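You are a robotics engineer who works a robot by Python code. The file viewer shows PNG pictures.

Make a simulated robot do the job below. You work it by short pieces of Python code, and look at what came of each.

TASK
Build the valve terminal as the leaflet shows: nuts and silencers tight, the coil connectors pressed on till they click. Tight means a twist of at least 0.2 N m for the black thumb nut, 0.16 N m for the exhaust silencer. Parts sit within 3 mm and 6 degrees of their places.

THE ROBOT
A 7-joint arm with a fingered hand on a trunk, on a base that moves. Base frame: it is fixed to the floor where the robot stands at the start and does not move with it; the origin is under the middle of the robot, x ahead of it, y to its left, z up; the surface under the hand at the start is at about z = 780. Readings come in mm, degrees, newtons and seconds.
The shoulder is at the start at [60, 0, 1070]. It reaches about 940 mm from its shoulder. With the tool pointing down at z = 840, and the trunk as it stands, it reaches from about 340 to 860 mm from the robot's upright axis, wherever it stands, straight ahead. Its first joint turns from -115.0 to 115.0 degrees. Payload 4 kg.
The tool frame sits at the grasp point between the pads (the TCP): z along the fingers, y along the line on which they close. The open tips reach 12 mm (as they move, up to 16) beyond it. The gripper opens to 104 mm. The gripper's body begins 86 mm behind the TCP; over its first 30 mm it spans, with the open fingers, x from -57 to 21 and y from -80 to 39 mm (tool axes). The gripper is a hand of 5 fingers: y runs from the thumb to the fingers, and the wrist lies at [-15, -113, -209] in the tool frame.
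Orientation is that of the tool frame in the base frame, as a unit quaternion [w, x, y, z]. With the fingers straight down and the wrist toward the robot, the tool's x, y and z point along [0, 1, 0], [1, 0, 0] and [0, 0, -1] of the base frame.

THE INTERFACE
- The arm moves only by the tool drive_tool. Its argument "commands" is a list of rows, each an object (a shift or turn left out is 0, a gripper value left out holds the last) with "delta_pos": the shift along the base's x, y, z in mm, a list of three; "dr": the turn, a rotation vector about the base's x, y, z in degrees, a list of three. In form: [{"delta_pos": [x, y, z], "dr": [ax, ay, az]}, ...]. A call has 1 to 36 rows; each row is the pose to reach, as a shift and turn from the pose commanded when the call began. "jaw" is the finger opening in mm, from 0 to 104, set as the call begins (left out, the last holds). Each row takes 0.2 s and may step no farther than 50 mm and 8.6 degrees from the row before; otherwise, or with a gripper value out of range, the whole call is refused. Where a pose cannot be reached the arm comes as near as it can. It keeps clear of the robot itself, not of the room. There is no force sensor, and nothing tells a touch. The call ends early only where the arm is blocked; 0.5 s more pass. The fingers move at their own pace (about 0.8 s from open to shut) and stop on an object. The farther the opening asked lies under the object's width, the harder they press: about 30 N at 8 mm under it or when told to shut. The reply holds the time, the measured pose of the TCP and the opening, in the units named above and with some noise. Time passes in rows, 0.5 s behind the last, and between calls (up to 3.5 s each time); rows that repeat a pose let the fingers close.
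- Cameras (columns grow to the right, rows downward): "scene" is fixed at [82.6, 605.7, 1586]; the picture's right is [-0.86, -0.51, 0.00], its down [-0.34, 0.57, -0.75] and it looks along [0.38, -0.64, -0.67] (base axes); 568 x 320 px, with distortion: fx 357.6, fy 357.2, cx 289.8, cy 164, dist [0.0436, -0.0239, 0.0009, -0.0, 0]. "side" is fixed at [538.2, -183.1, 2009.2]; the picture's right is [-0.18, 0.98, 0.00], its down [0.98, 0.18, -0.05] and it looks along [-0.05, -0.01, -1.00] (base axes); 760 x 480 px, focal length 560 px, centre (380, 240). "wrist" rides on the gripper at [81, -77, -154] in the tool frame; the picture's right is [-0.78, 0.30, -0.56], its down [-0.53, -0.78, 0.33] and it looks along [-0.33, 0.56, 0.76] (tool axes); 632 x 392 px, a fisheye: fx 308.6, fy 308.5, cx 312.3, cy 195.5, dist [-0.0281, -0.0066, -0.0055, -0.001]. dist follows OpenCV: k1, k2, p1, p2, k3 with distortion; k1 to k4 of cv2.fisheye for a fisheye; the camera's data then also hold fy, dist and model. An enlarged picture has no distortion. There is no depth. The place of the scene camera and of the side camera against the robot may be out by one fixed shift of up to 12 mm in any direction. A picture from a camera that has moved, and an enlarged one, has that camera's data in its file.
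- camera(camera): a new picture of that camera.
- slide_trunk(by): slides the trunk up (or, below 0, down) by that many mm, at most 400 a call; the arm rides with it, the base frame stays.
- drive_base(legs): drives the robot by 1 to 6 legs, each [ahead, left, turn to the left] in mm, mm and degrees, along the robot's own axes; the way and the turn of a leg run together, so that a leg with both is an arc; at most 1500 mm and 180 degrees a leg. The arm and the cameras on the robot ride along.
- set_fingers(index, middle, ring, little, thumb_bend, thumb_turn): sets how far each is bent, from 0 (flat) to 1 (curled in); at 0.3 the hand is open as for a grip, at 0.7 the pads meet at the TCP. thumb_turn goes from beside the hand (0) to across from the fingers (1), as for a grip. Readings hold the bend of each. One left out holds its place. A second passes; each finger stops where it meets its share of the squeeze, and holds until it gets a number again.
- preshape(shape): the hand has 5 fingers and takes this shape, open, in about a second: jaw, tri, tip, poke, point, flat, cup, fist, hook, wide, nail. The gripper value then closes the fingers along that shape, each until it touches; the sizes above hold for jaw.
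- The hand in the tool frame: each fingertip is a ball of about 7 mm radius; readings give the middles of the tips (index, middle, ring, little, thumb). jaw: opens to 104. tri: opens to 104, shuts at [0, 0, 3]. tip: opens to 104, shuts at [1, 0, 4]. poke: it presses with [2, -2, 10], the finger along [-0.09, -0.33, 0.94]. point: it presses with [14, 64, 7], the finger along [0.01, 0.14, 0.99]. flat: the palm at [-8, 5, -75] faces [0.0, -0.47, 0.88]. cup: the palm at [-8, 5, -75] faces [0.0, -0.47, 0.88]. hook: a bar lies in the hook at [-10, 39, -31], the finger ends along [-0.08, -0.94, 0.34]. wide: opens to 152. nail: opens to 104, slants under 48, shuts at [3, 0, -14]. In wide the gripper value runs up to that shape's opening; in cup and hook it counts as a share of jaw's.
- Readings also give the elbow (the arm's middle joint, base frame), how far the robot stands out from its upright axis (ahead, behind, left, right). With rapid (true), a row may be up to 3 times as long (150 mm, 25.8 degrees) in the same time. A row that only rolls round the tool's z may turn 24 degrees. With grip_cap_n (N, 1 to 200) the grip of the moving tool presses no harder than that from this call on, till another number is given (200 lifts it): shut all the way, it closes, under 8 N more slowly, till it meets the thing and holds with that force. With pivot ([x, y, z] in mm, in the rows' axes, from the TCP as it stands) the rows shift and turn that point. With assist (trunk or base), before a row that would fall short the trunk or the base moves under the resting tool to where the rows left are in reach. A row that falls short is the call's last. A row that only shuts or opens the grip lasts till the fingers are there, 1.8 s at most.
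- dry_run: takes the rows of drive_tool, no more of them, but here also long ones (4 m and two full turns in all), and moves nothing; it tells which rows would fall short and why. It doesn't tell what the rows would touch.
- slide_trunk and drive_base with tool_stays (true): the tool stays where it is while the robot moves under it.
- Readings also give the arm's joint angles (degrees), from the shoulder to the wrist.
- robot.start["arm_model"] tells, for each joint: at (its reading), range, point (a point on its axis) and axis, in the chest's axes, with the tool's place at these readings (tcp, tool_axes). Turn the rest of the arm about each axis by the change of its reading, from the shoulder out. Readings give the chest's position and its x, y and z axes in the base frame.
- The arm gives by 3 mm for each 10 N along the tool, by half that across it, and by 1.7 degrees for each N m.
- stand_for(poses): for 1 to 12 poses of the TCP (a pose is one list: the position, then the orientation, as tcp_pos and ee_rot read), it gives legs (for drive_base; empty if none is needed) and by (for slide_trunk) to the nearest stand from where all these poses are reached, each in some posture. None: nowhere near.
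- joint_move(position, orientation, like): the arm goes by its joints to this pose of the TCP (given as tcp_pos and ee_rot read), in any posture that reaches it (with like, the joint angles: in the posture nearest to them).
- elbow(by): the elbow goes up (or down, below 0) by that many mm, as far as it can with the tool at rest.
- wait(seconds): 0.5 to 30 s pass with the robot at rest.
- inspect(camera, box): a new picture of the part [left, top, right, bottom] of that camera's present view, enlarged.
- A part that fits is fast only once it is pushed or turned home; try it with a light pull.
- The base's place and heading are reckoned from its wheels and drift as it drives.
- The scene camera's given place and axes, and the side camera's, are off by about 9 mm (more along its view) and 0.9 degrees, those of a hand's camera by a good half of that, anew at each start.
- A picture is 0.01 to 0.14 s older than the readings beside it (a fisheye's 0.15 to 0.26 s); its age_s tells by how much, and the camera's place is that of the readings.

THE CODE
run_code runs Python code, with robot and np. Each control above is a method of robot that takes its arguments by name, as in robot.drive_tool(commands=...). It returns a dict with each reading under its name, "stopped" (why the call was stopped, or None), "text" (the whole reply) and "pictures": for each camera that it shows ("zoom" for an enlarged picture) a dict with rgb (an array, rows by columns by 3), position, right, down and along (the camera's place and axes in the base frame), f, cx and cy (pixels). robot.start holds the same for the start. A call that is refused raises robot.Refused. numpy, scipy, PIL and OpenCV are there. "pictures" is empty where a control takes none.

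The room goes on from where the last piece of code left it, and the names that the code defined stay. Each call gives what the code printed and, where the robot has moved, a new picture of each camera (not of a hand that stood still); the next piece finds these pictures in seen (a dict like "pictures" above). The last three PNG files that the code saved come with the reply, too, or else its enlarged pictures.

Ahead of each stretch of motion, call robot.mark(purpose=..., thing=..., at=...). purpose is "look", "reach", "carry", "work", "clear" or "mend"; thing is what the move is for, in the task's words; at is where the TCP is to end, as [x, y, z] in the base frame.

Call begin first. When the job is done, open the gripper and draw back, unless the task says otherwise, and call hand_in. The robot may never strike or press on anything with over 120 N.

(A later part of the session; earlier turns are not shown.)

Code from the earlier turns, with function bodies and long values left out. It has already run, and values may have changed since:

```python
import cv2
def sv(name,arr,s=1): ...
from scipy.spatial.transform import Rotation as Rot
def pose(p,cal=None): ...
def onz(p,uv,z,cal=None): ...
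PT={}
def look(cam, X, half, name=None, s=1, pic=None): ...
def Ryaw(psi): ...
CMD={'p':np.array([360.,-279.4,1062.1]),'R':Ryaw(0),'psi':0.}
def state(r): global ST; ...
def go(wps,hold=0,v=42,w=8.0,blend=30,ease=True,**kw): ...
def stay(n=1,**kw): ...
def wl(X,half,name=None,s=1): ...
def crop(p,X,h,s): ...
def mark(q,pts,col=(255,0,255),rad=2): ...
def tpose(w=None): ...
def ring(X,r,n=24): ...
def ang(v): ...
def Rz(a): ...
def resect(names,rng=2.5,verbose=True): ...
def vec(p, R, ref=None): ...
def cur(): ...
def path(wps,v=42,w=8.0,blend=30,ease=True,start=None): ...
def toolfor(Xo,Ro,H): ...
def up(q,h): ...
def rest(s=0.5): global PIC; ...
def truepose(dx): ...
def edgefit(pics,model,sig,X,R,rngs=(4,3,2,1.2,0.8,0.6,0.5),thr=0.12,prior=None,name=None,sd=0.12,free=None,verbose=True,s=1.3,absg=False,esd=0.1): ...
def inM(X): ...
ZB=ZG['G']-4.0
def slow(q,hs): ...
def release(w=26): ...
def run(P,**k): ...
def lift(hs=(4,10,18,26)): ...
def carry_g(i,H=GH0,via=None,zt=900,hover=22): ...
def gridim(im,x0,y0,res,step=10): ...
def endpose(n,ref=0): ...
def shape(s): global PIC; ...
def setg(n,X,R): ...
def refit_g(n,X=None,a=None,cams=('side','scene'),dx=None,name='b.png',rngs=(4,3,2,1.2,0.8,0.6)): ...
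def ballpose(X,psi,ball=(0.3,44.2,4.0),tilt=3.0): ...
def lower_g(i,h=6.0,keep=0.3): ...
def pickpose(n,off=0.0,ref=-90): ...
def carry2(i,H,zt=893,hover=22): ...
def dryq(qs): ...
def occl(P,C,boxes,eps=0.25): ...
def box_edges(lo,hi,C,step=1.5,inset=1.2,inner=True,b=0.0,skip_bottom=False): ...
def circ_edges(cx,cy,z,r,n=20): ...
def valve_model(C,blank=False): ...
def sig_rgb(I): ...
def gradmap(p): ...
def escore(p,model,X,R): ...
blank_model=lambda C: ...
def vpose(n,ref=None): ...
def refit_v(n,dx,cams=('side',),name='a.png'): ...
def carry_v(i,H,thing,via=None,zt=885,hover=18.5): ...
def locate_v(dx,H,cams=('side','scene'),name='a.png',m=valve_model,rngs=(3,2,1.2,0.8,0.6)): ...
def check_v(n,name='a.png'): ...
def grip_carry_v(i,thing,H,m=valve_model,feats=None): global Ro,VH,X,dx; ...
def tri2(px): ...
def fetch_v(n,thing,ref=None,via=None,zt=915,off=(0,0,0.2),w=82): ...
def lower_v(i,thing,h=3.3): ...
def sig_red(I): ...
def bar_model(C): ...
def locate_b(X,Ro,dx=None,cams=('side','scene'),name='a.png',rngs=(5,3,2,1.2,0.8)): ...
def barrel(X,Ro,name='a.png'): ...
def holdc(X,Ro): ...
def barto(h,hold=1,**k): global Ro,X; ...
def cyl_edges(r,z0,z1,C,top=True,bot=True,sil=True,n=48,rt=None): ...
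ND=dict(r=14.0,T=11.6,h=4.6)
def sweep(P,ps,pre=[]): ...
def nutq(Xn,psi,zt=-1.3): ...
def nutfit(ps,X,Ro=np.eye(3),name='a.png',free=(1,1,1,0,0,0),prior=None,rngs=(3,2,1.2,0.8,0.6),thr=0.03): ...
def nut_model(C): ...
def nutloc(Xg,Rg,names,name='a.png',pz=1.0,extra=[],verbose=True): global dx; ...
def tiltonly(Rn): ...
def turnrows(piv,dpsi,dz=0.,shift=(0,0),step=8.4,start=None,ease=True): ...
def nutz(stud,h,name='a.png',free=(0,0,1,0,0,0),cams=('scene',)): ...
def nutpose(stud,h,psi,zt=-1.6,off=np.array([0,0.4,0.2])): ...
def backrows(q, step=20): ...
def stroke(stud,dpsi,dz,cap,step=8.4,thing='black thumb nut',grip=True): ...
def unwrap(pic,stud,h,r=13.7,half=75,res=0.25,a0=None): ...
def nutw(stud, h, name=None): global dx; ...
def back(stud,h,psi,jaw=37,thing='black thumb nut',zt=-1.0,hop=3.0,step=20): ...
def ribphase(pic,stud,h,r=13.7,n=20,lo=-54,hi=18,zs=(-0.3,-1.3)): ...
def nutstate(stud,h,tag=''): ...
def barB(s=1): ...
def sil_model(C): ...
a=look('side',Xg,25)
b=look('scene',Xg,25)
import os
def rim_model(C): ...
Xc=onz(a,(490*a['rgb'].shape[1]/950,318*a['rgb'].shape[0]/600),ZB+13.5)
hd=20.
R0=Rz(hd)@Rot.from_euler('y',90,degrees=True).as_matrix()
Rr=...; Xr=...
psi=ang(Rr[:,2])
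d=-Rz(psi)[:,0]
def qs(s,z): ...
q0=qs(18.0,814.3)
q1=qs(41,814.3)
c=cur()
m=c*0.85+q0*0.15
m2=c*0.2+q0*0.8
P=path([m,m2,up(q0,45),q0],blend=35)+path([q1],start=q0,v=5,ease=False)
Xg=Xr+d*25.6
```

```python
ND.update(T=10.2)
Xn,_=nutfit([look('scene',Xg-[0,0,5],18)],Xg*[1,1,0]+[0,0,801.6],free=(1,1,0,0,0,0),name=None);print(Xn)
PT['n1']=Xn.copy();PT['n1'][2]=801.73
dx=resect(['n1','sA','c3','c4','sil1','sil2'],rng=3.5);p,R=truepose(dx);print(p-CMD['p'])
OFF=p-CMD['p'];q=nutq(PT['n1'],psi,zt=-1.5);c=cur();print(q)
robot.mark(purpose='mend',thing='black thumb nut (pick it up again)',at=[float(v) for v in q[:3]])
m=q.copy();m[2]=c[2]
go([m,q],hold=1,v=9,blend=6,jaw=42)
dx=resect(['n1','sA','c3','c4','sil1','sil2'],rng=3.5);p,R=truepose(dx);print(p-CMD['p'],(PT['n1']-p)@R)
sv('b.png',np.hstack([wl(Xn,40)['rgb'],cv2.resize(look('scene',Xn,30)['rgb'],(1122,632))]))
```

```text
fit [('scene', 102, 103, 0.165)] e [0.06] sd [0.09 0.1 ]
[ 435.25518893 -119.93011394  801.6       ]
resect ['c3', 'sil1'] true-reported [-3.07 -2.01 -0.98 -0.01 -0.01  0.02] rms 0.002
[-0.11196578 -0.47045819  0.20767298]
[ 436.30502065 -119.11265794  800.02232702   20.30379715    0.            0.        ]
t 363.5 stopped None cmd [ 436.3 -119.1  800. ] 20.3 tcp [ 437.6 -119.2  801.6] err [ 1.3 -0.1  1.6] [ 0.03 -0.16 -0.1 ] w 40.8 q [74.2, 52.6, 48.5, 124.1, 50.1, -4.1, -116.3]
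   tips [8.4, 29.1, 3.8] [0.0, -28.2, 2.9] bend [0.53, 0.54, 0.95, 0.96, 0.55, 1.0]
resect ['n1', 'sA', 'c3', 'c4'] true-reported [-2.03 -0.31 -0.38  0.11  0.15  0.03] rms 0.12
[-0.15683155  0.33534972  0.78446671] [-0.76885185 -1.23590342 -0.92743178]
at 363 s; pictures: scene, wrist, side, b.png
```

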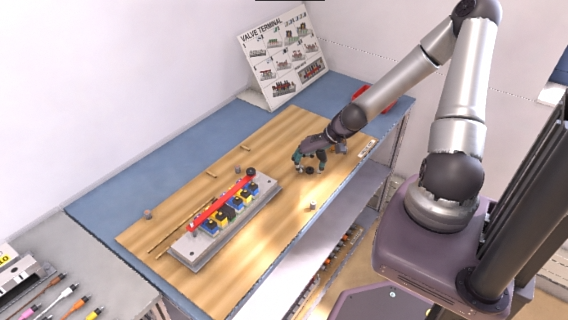

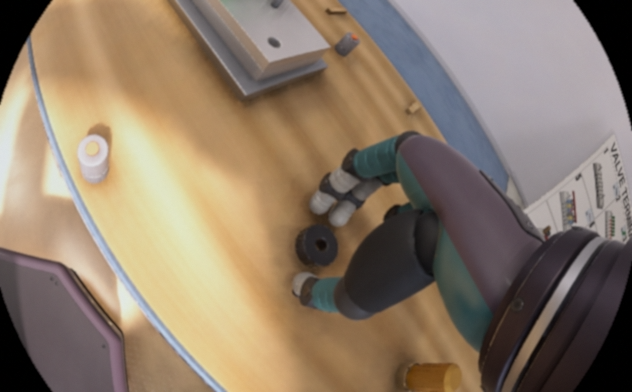

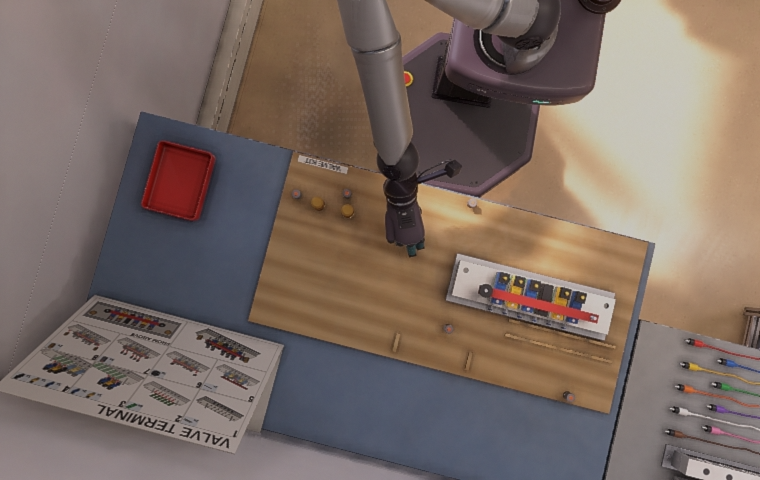

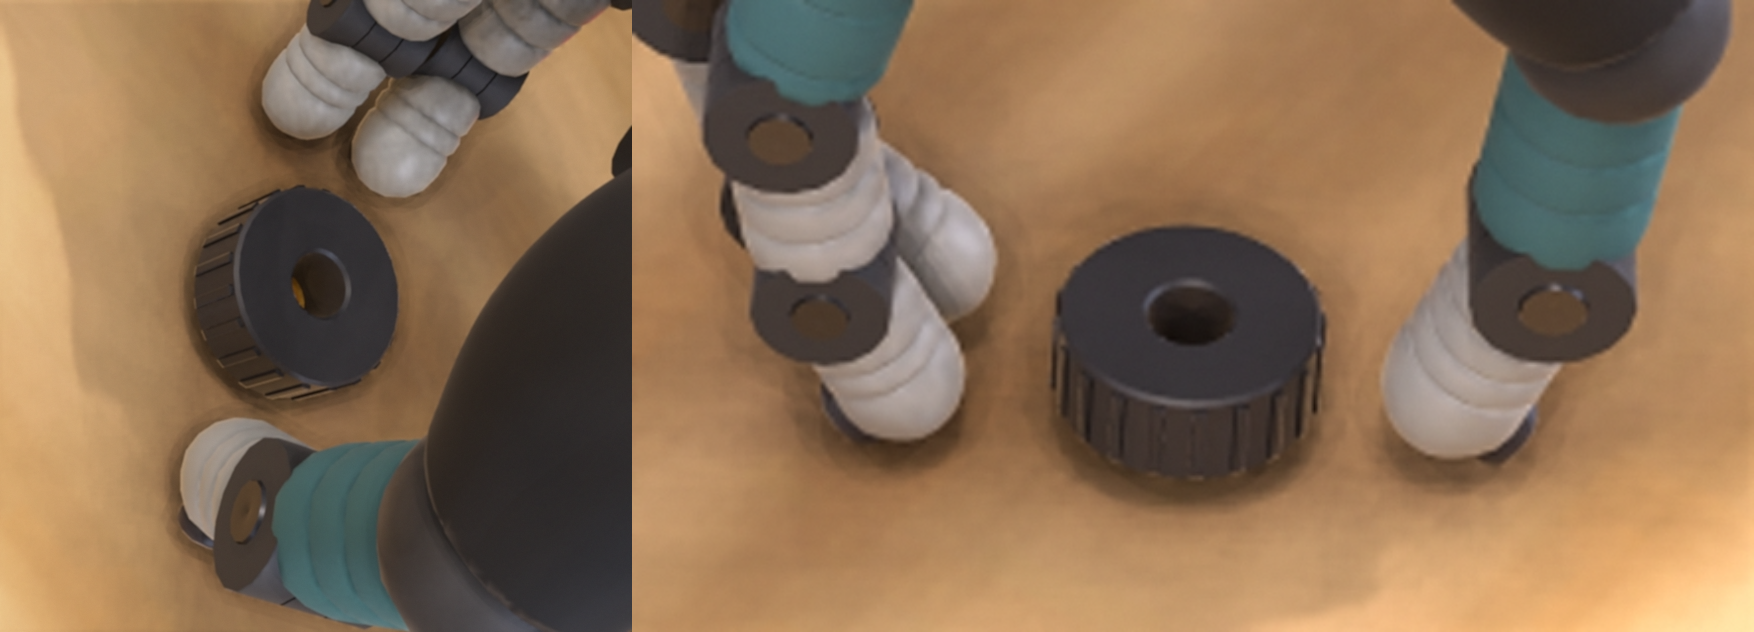

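```python
stay(1,jaw=19,grip_cap_n=20);print(ST['fingertips'])
i1=cv2.resize(look('scene',Xn,25)['rgb'],(889,500))
P,e=lift((3,8,15,22,22));run(P);print(ST['fingertips'])
p,R=tpose();Xn,Rn=nutloc(p+R@[0,-1,-1],np.eye(3),['sA','c3','c4','sil1','sil2'],name='a.png')
sv('b.png',np.hstack([i1,cv2.resize(look('scene',Xn,25)['rgb'],(889,500))]))
```

```text
t 365.4 stopped None cmd [ 436.3 -119.1  800. ] 20.3 tcp [ 436.1 -117.5  803.3] err [-0.2  1.6  3.3] [ 0.03 -0.16 -0.1 ] w 19.7 q [74.2, 52.8, 48.5, 124.0, 50.0, -4.2, -116.3]
   tips [9.0, 16.2, 3.8] [0.0, -17.1, 2.3] bend [0.64, 0.62, 1.0, 1.0, 0.62, 1.0]
[[9.0, 16.2, 3.8], [-9.0, 17.9, 3.8], [-25.0, -6.4, -61.6], [-36.0, -7.0, -68.3], [0.0, -17.1, 2.3]]
t 367.2 stopped None cmd [ 436.3 -119.1  822. ] 20.3 tcp [ 437.  -118.3  823.9] err [0.7 0.8 1.9] [ 0.09 -0.07 -0.1 ] w 19.8 q [72.5, 46.1, 46.9, 124.7, 52.1, 0.5, -113.9]
   tips [9.2, 14.4, 3.9] [0.0, -17.1, 2.3] bend [0.64, 0.62, 1.0, 1.0, 0.62, 1.0]
[[9.2, 14.4, 3.9], [-8.2, 17.4, 4.2], [-24.7, -5.1, -63.0], [-37.3, -6.0, -68.5], [0.0, -17.1, 2.3]]
resect ['sA', 'c3', 'c4', 'sil1'] true-reported [-0.92  0.66 -0.63 -0.07  0.08  0.08] rms 0.015
fit [('wrist', 95, 103, 0.098)] e [0.03] sd [0.41 0.2  0.6  0.83 0.81]
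true-cmd [0.03 1.08 0.34] nut in tool [-1.7   0.58 -1.58] tilt [1.2 0.1]
at 367 s; pictures: scene, wrist, side, a.png, b.png
```

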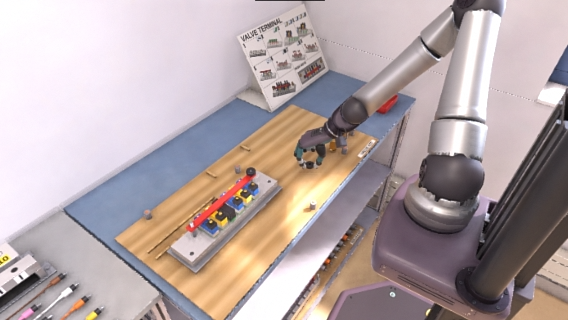

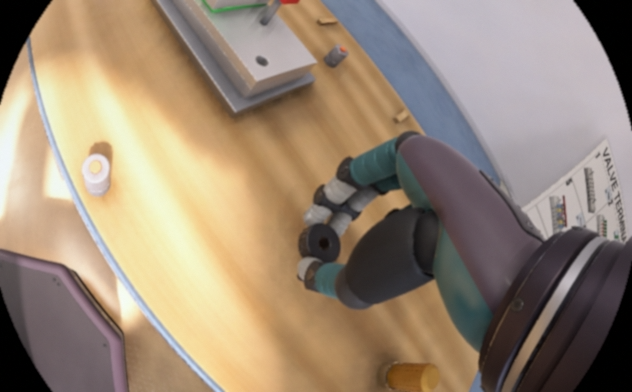

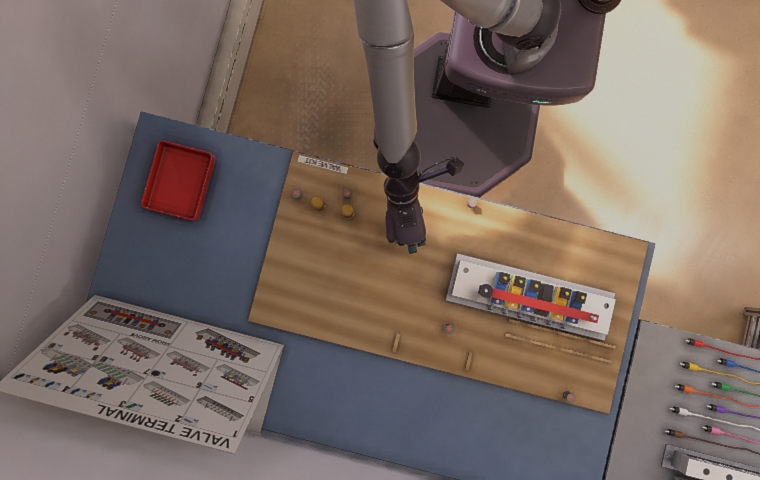

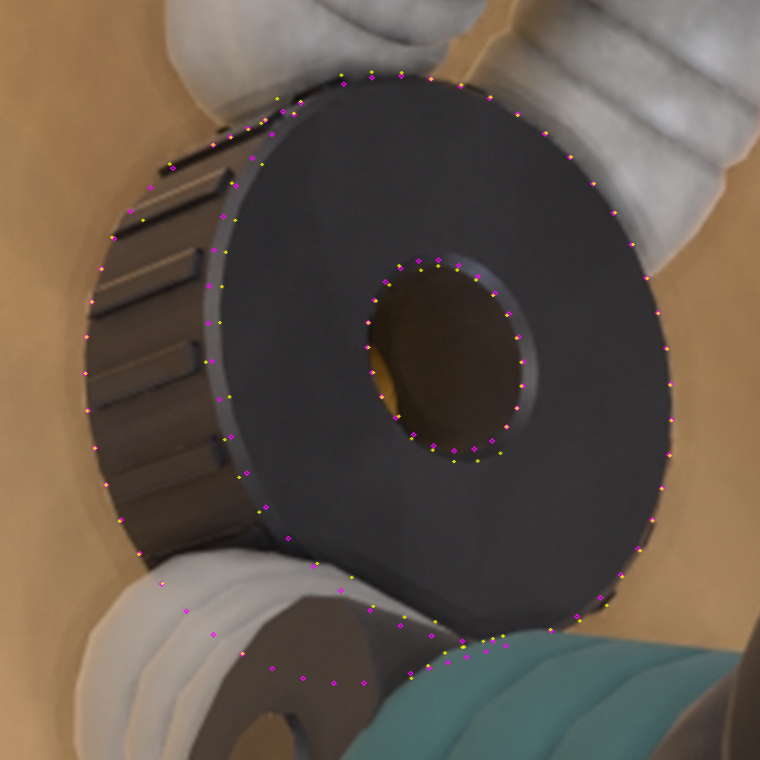

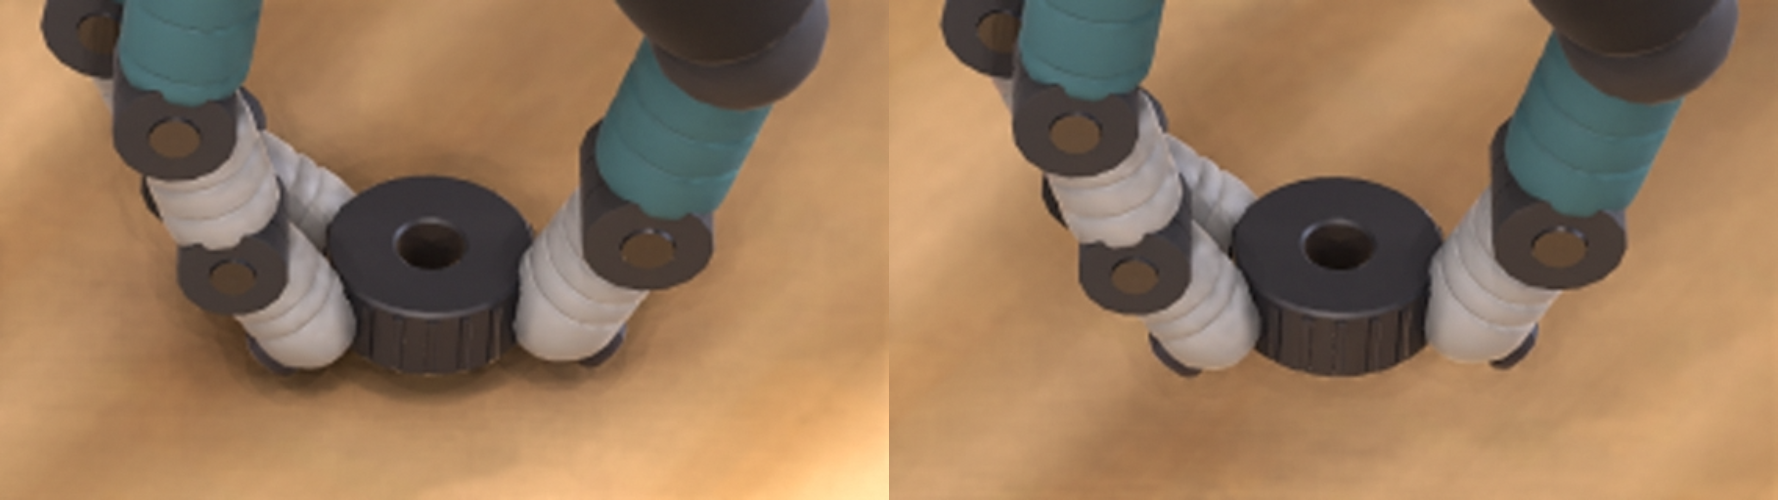

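```python
for k in range(2):
    rest(1.0);Xn,Rn=nutloc(Xn,tiltonly(Rn),['sA','c3','c4','sil1','sil2'],name=None,verbose=False);print(ST['fingertips'])
sv('b.png',cv2.resize(look('scene',Xn,25)['rgb'],(889,500)))
```

```text
t 368.2 stopped None cmd [ 436.3 -119.1  822. ] 20.3 tcp [ 437.1 -118.4  823.9] err [0.8 0.7 1.9] [ 0.   0.  -0.1] w 20.4 q [72.5, 46.1, 46.9, 124.6, 52.1, 0.5, -113.9]
   tips [10.1, 15.9, 4.0] [-0.2, -19.8, 2.7] bend [0.63, 0.62, 0.99, 1.0, 0.62, 1.0]
true-cmd [0.08 1.06 0.27] nut in tool [-1.39 -0.12 -1.78] tilt [0.4 1.3]
[[10.1, 15.9, 4.0], [-8.2, 17.4, 4.2], [-25.4, -4.8, -61.0], [-36.2, -7.2, -66.9], [-0.2, -19.8, 2.7]]
t 369.2 stopped None cmd [ 436.3 -119.1  822. ] 20.3 tcp [ 437.  -118.4  823.9] err [0.7 0.7 1.9] [ 0.   0.  -0.1] w 20.4 q [72.5, 46.1, 46.9, 124.6, 52.1, 0.5, -113.9]
   tips [10.1, 15.9, 4.0] [-0.2, -19.8, 2.7] bend [0.63, 0.62, 0.99, 1.0, 0.62, 1.0]
true-cmd [0.05 1.07 0.31] nut in tool [-1.33 -0.09 -1.82] tilt [0.6 1.9]
[[10.1, 15.9, 4.0], [-8.2, 17.4, 4.2], [-25.4, -4.8, -61.0], [-37.2, -6.5, -66.4], [-0.2, -19.8, 2.7]]
at 369 s; pictures: scene, wrist, side, b.png
```

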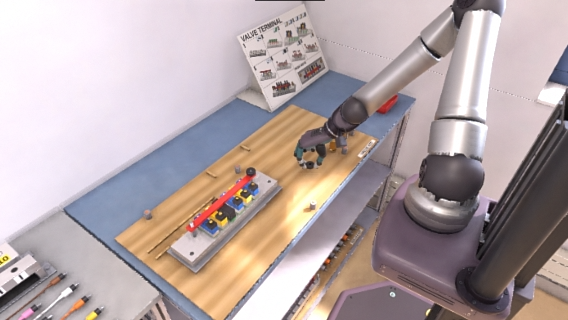

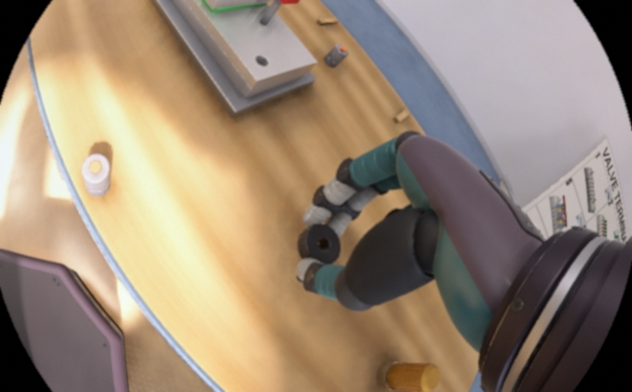

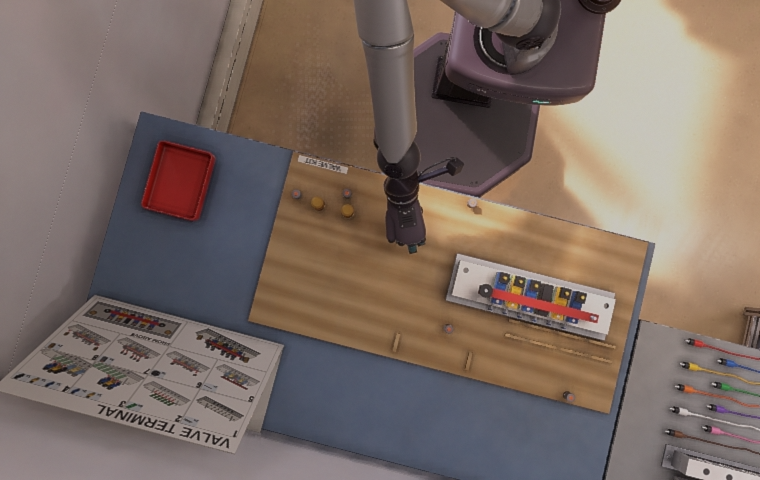

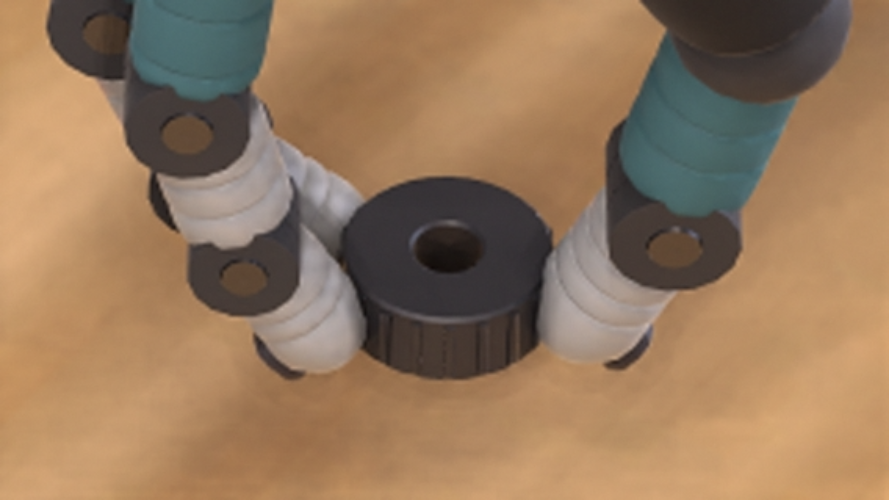

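```python
p,R=truepose(dx);Hn=(Xn-p)@R
stud=PT['tB'];Xd=stud+[0,0,20];R=Ryaw(136);q=np.array([*(Xd-R@Hn-[-0.4,0.6,0.]),136,0,0]);c=cur()
m=c*0.85+q*0.15;m[2]=q[2]+22
robot.mark(purpose='carry',thing='black thumb nut',at=[float(v) for v in q[:3]])
go([m,up(q,30),q],hold=1,v=34,w=7,blend=45);print(ST['fingertips'],ST['elbow'])
LM=['sA','sB','c3','c4','c5','v4d','v5d']
def nuthover(stud,Hn):
    global Xn,Rn
    p,R=tpose();Xn,Rn=nutloc(p+R@Hn,np.eye(3),LM,name='a.png');print(Xn-stud)
    ps=look('scene',Xn-[0,0,8],18);q_=crop(ps,Xn-[0,0,10],150,2.4)
    q_['rgb']=mark(q_,Xn+nut_model((pose(ps)[0]-Xn)@Rn)[0]@Rn.T,rad=1)
    im=mark(q_,np.vstack([ring(stud,3),ring(stud-[0,0,15],4)]),(0,255,0),1)
    sv('b.png',np.clip((im/255.)**0.6*255,0,255).astype(np.uint8))
nuthover(stud,Hn)
```

```text
t 375.3 stopped None cmd [554.8 269.5 896.9] 136.0 tcp [555.3 271.1 898. ] err [0.5 1.6 1.1] [ 0.04 -0.11  0.01] w 19.8 q [-2.8, 63.4, 36.9, 55.5, 1.9, 80.9, -111.0]
   tips [9.1, 16.2, 3.1] [-0.3, -17.9, 3.5] bend [0.64, 0.62, 0.99, 1.0, 0.62, 1.0]
[[9.1, 16.2, 3.1], [-8.1, 18.7, 4.1], [-24.9, -5.8, -60.9], [-37.2, -6.5, -66.4], [-0.3, -17.9, 3.5]] [372.4, 15.7, 1225.4]
resect ['sB', 'v4d', 'v5d'] true-reported [ 0.57 -2.26 -0.36  0.01  0.03 -0.01] rms 0.034
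fit [('wrist', 91, 103, 0.112)] e [0.04] sd [0.08 0.46 0.63 0.67 0.88]
true-cmd [-0.46  1.87 -0.59] nut in tool [-2.43 -0.08 -1.79] tilt [1.5 1.7]
[ 0.71066721  2.07346821 19.38638685]
at 375 s; pictures: scene, wrist, side, a.png, b.png
```

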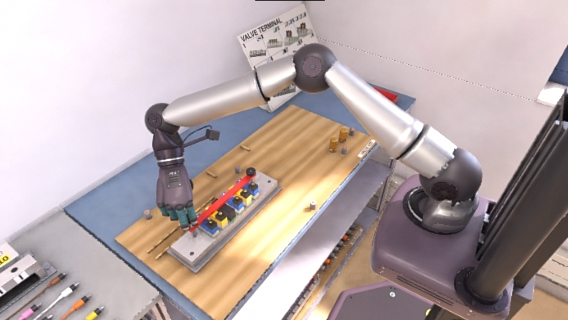

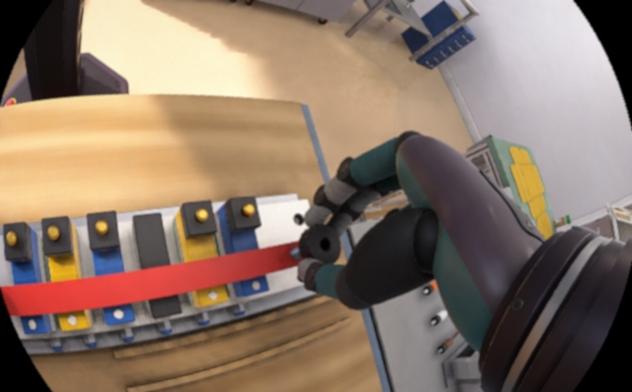

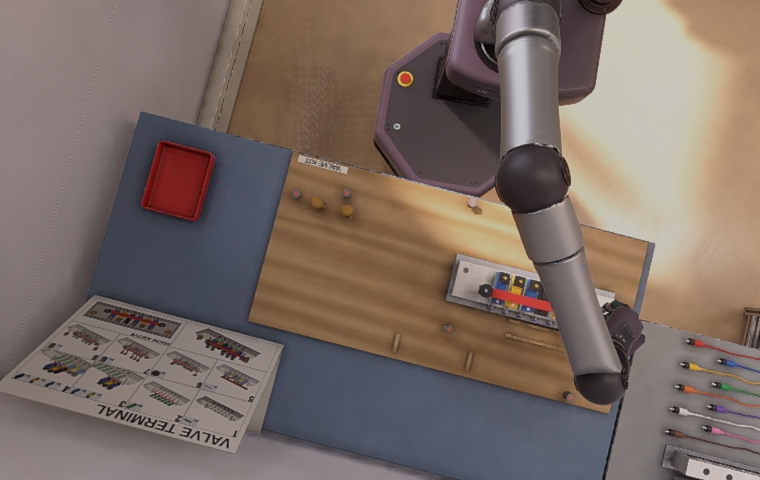

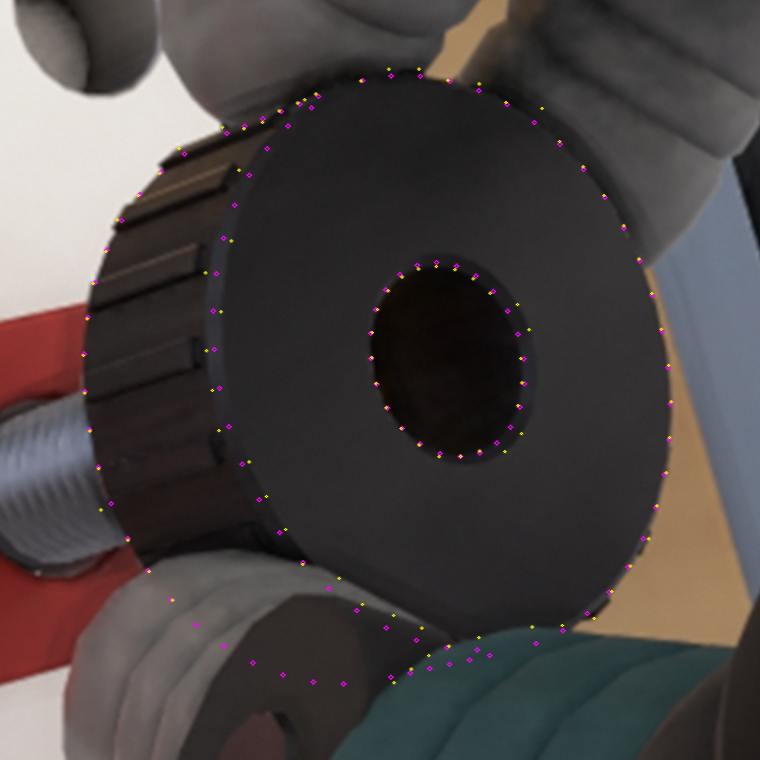

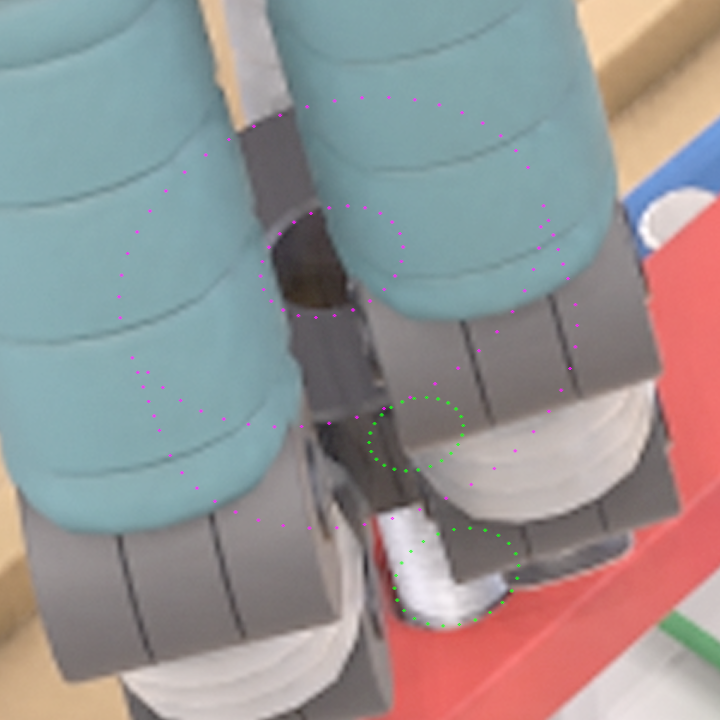

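```python
Xn=Xn+[-0.05,-0.3,0.2];Rn=tiltonly(Rn);Hc=holdc(Xn,Rn)
qa=vec(*toolfor(stud+[0,0,17.5],np.eye(3),Hc));print(qa)
robot.mark(purpose='carry',thing='black thumb nut',at=[float(v) for v in up(qa,-5)[:3]])
run(path([qa],v=4,w=1.5)+slow(qa,(-1.5,-3,-5,-5)))
p,R=tpose();nuthover(stud,np.array([-2.4,-0.1,-1.8]))
```

```text
[554.14343299 267.74087331 894.68688257 136.           1.70462593  -1.52008236]
t 377.3 stopped None cmd [554.1 267.7 889.7] 136.0 tcp [554.9 267.8 891.2] err [0.8 0.1 1.5] [-0.25  0.14  0.16] w 19.8 q [-1.3, 63.0, 37.4, 58.1, 2.0, 78.1, -112.9]
   tips [9.1, 16.2, 3.1] [-0.3, -17.9, 3.5] bend [0.64, 0.62, 0.99, 1.0, 0.62, 1.0]
resect ['sB', 'v4d', 'v5d'] true-reported [-1.94 -2.31  0.38  0.02  0.11  0.07] rms 0.036
fit [('wrist', 89, 103, 0.148)] e [0.05] sd [0.1  0.54 0.68 0.67 0.94]
true-cmd [-1.07  0.64  1.63] nut in tool [-2.47  0.19 -1.77] tilt [-1.2 -0.1]
[-0.73293156 -0.71893632 14.44983249]
at 377 s; pictures: scene, wrist, side, a.png, b.png
```

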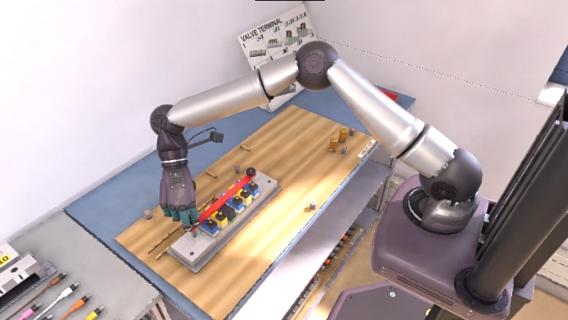

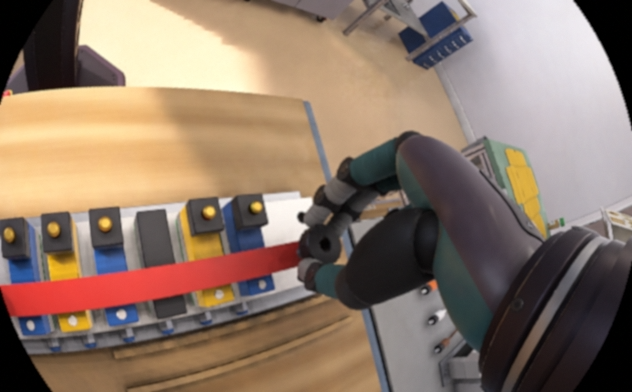

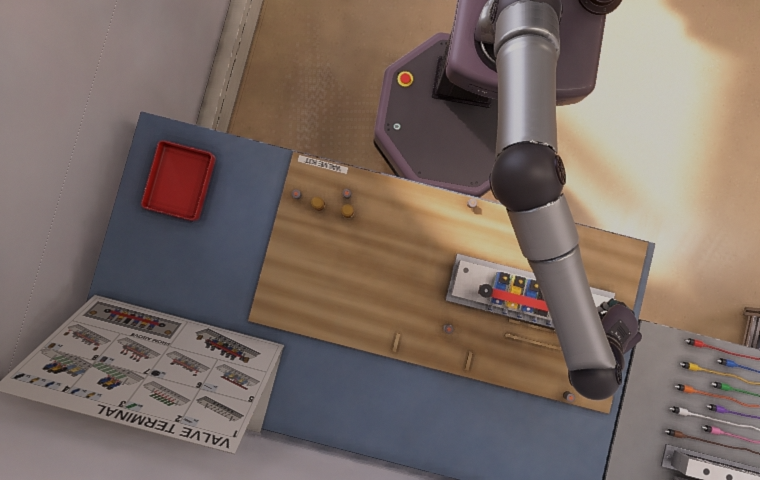

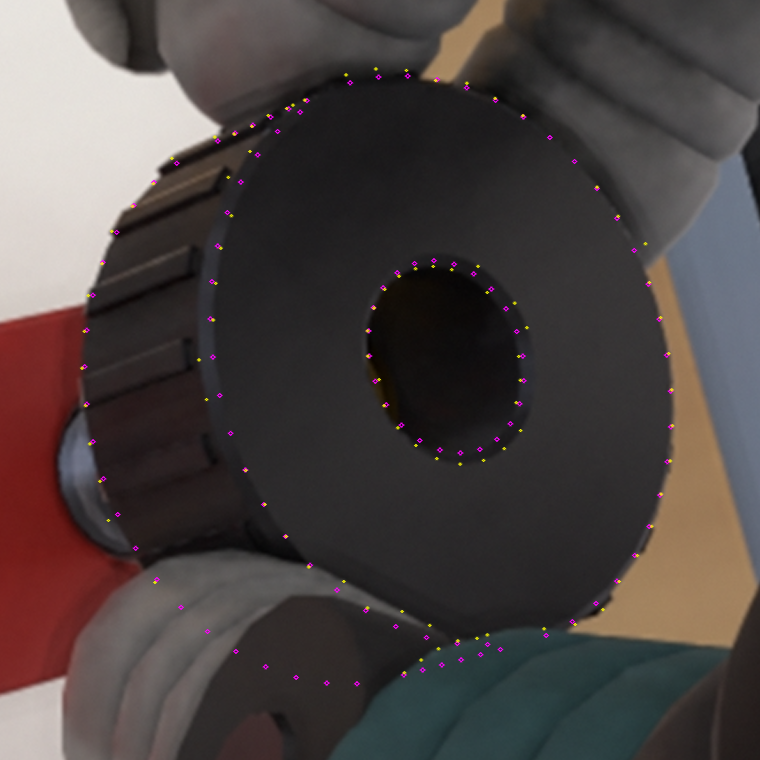

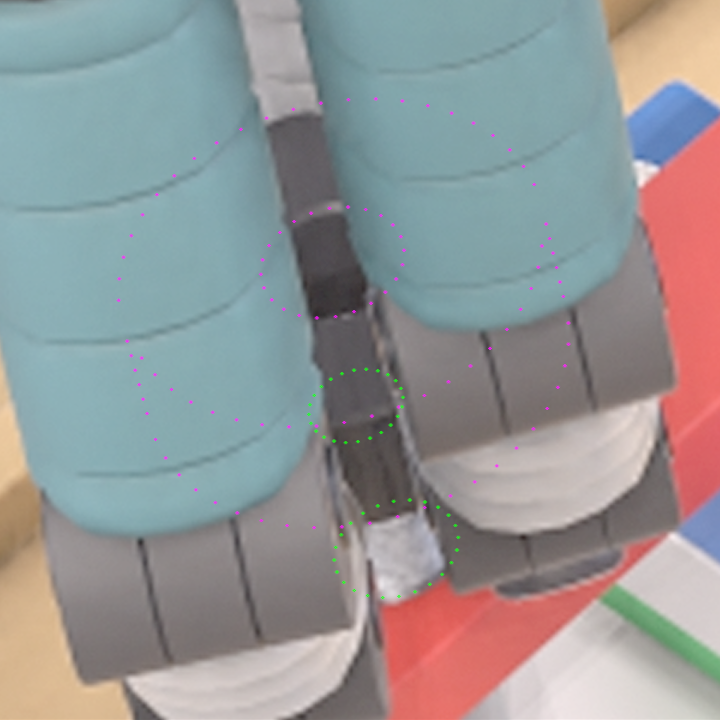

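```python
c=cur();c[:2]+=[0.5,0.5]
robot.mark(purpose='carry',thing='black thumb nut',at=[float(v) for v in up(c,-5)[:3]])
run(slow(c,(0,-1.5,-3.2,-5,-5)))
nuthover(stud,np.array([-2.4,0.1,-1.8]))
```

```text
t 378.7 stopped None cmd [554.6 268.2 884.7] 136.0 tcp [554.6 269.5 886.5] err [-0.   1.3  1.8] [-0.25  0.14  0.16] w 19.8 q [-1.5, 63.5, 37.3, 57.9, 1.9, 77.7, -113.0]
   tips [9.1, 16.2, 3.1] [-0.3, -17.9, 3.5] bend [0.64, 0.62, 0.99, 1.0, 0.62, 1.0]
resect ['v4d', 'v5d'] true-reported [-1.08 -2.4  -0.06  0.    0.   -0.09] rms 0.028
fit [('wrist', 92, 103, 0.14)] e [0.05] sd [0.1  0.49 0.61 0.69 0.93]
true-cmd [-0.42  1.38 -0.15] nut in tool [-2.47  0.2  -1.39] tilt [-1.  -0.4]
[0.41099633 0.53474848 7.28856798]
at 379 s; pictures: scene, wrist, side, a.png, b.png
```

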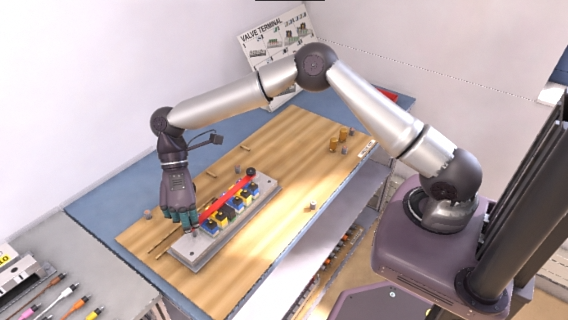

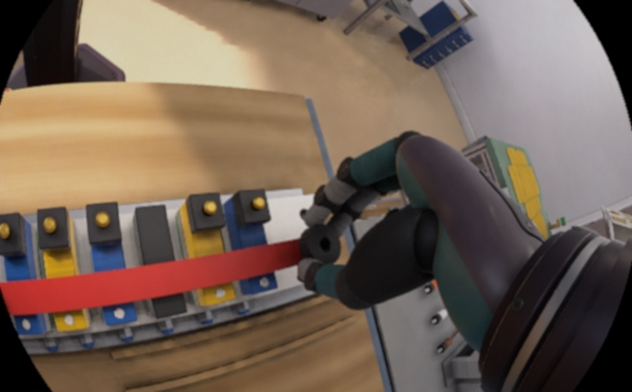

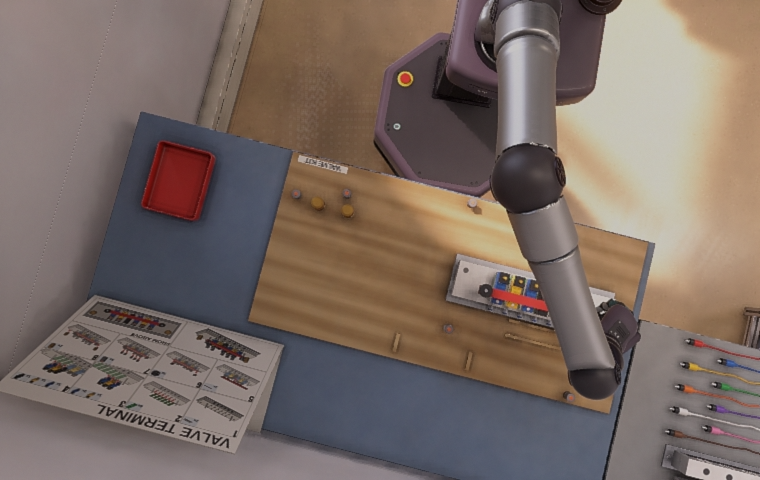

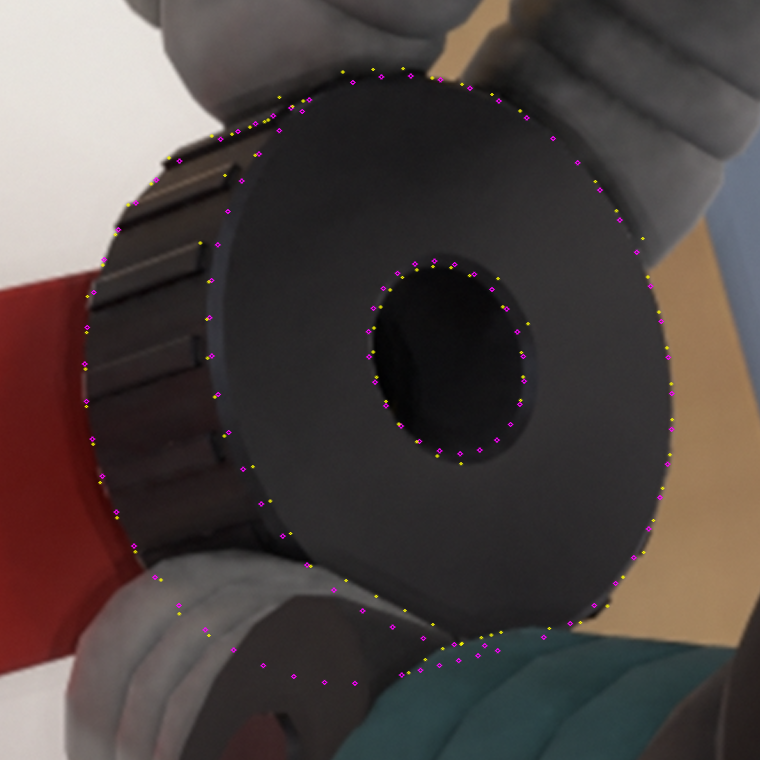

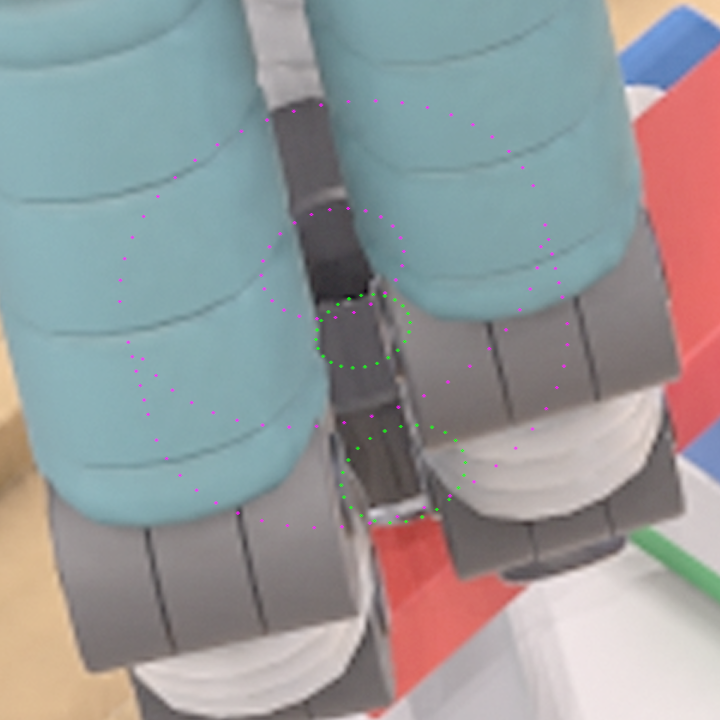

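```python
c=cur();P=slow(c,(-1.8,-3.6))
piv=CMD['p']+CMD['R']@[-2.45,0.2,-1.6];print(piv-stud);sh=(stud-[0,0.4,0]-piv)[:2]
P+=turnrows(piv,-266,-1.0,sh,start=P[-1])
robot.mark(purpose='work',thing='black thumb nut',at=[float(v) for v in P[-1][0]])
run(P+[P[-1]]);print(ST['fingertips'],ST['elbow'])
ims=[];h=nutstate(stud,5.3)
sv('b.png',np.hstack([wl(stud-[0,0,6],30)['rgb'],cv2.resize(look('scene',stud-[0,0,6],30)['rgb'],(1122,632))]))
```

```text
[ 0.80946984 -0.87146907  7.65972812]
t 387.6 stopped None cmd [557.3 269.2 880.1] -130.0 tcp [557.  270.2 882.5] err [-0.3  1.   2.4] [-0.09 -0.21 -0.13] w 19.8 q [-47.3, 78.8, -58.7, 34.5, 38.9, 114.8, 144.6]
   tips [7.6, 15.7, 3.9] [-0.3, -17.9, 3.5] bend [0.63, 0.62, 1.0, 1.0, 0.62, 1.0]
[[7.6, 15.7, 3.9], [-9.1, 17.8, 5.1], [-24.8, -5.7, -63.5], [-36.2, -7.6, -67.6], [-0.3, -17.9, 3.5]] [294.8, 254.1, 1138.3]
resect ['sB', 'c5', 'v4d', 'v5d'] true-reported [ 1.6   0.25 -0.76  0.05  0.12 -0.02] rms 0.083
h wrist 5.31 true-cmd [-0.75  0.24  0.51] yaw err -0.09 nut in tool [-2.03 -0.4  -3.37]
 rib world 8.9 rib in tool 13.0 amp 4.1 elbow [294.8, 254.1, 1138.3]
at 388 s; pictures: scene, wrist, side, b.png
```

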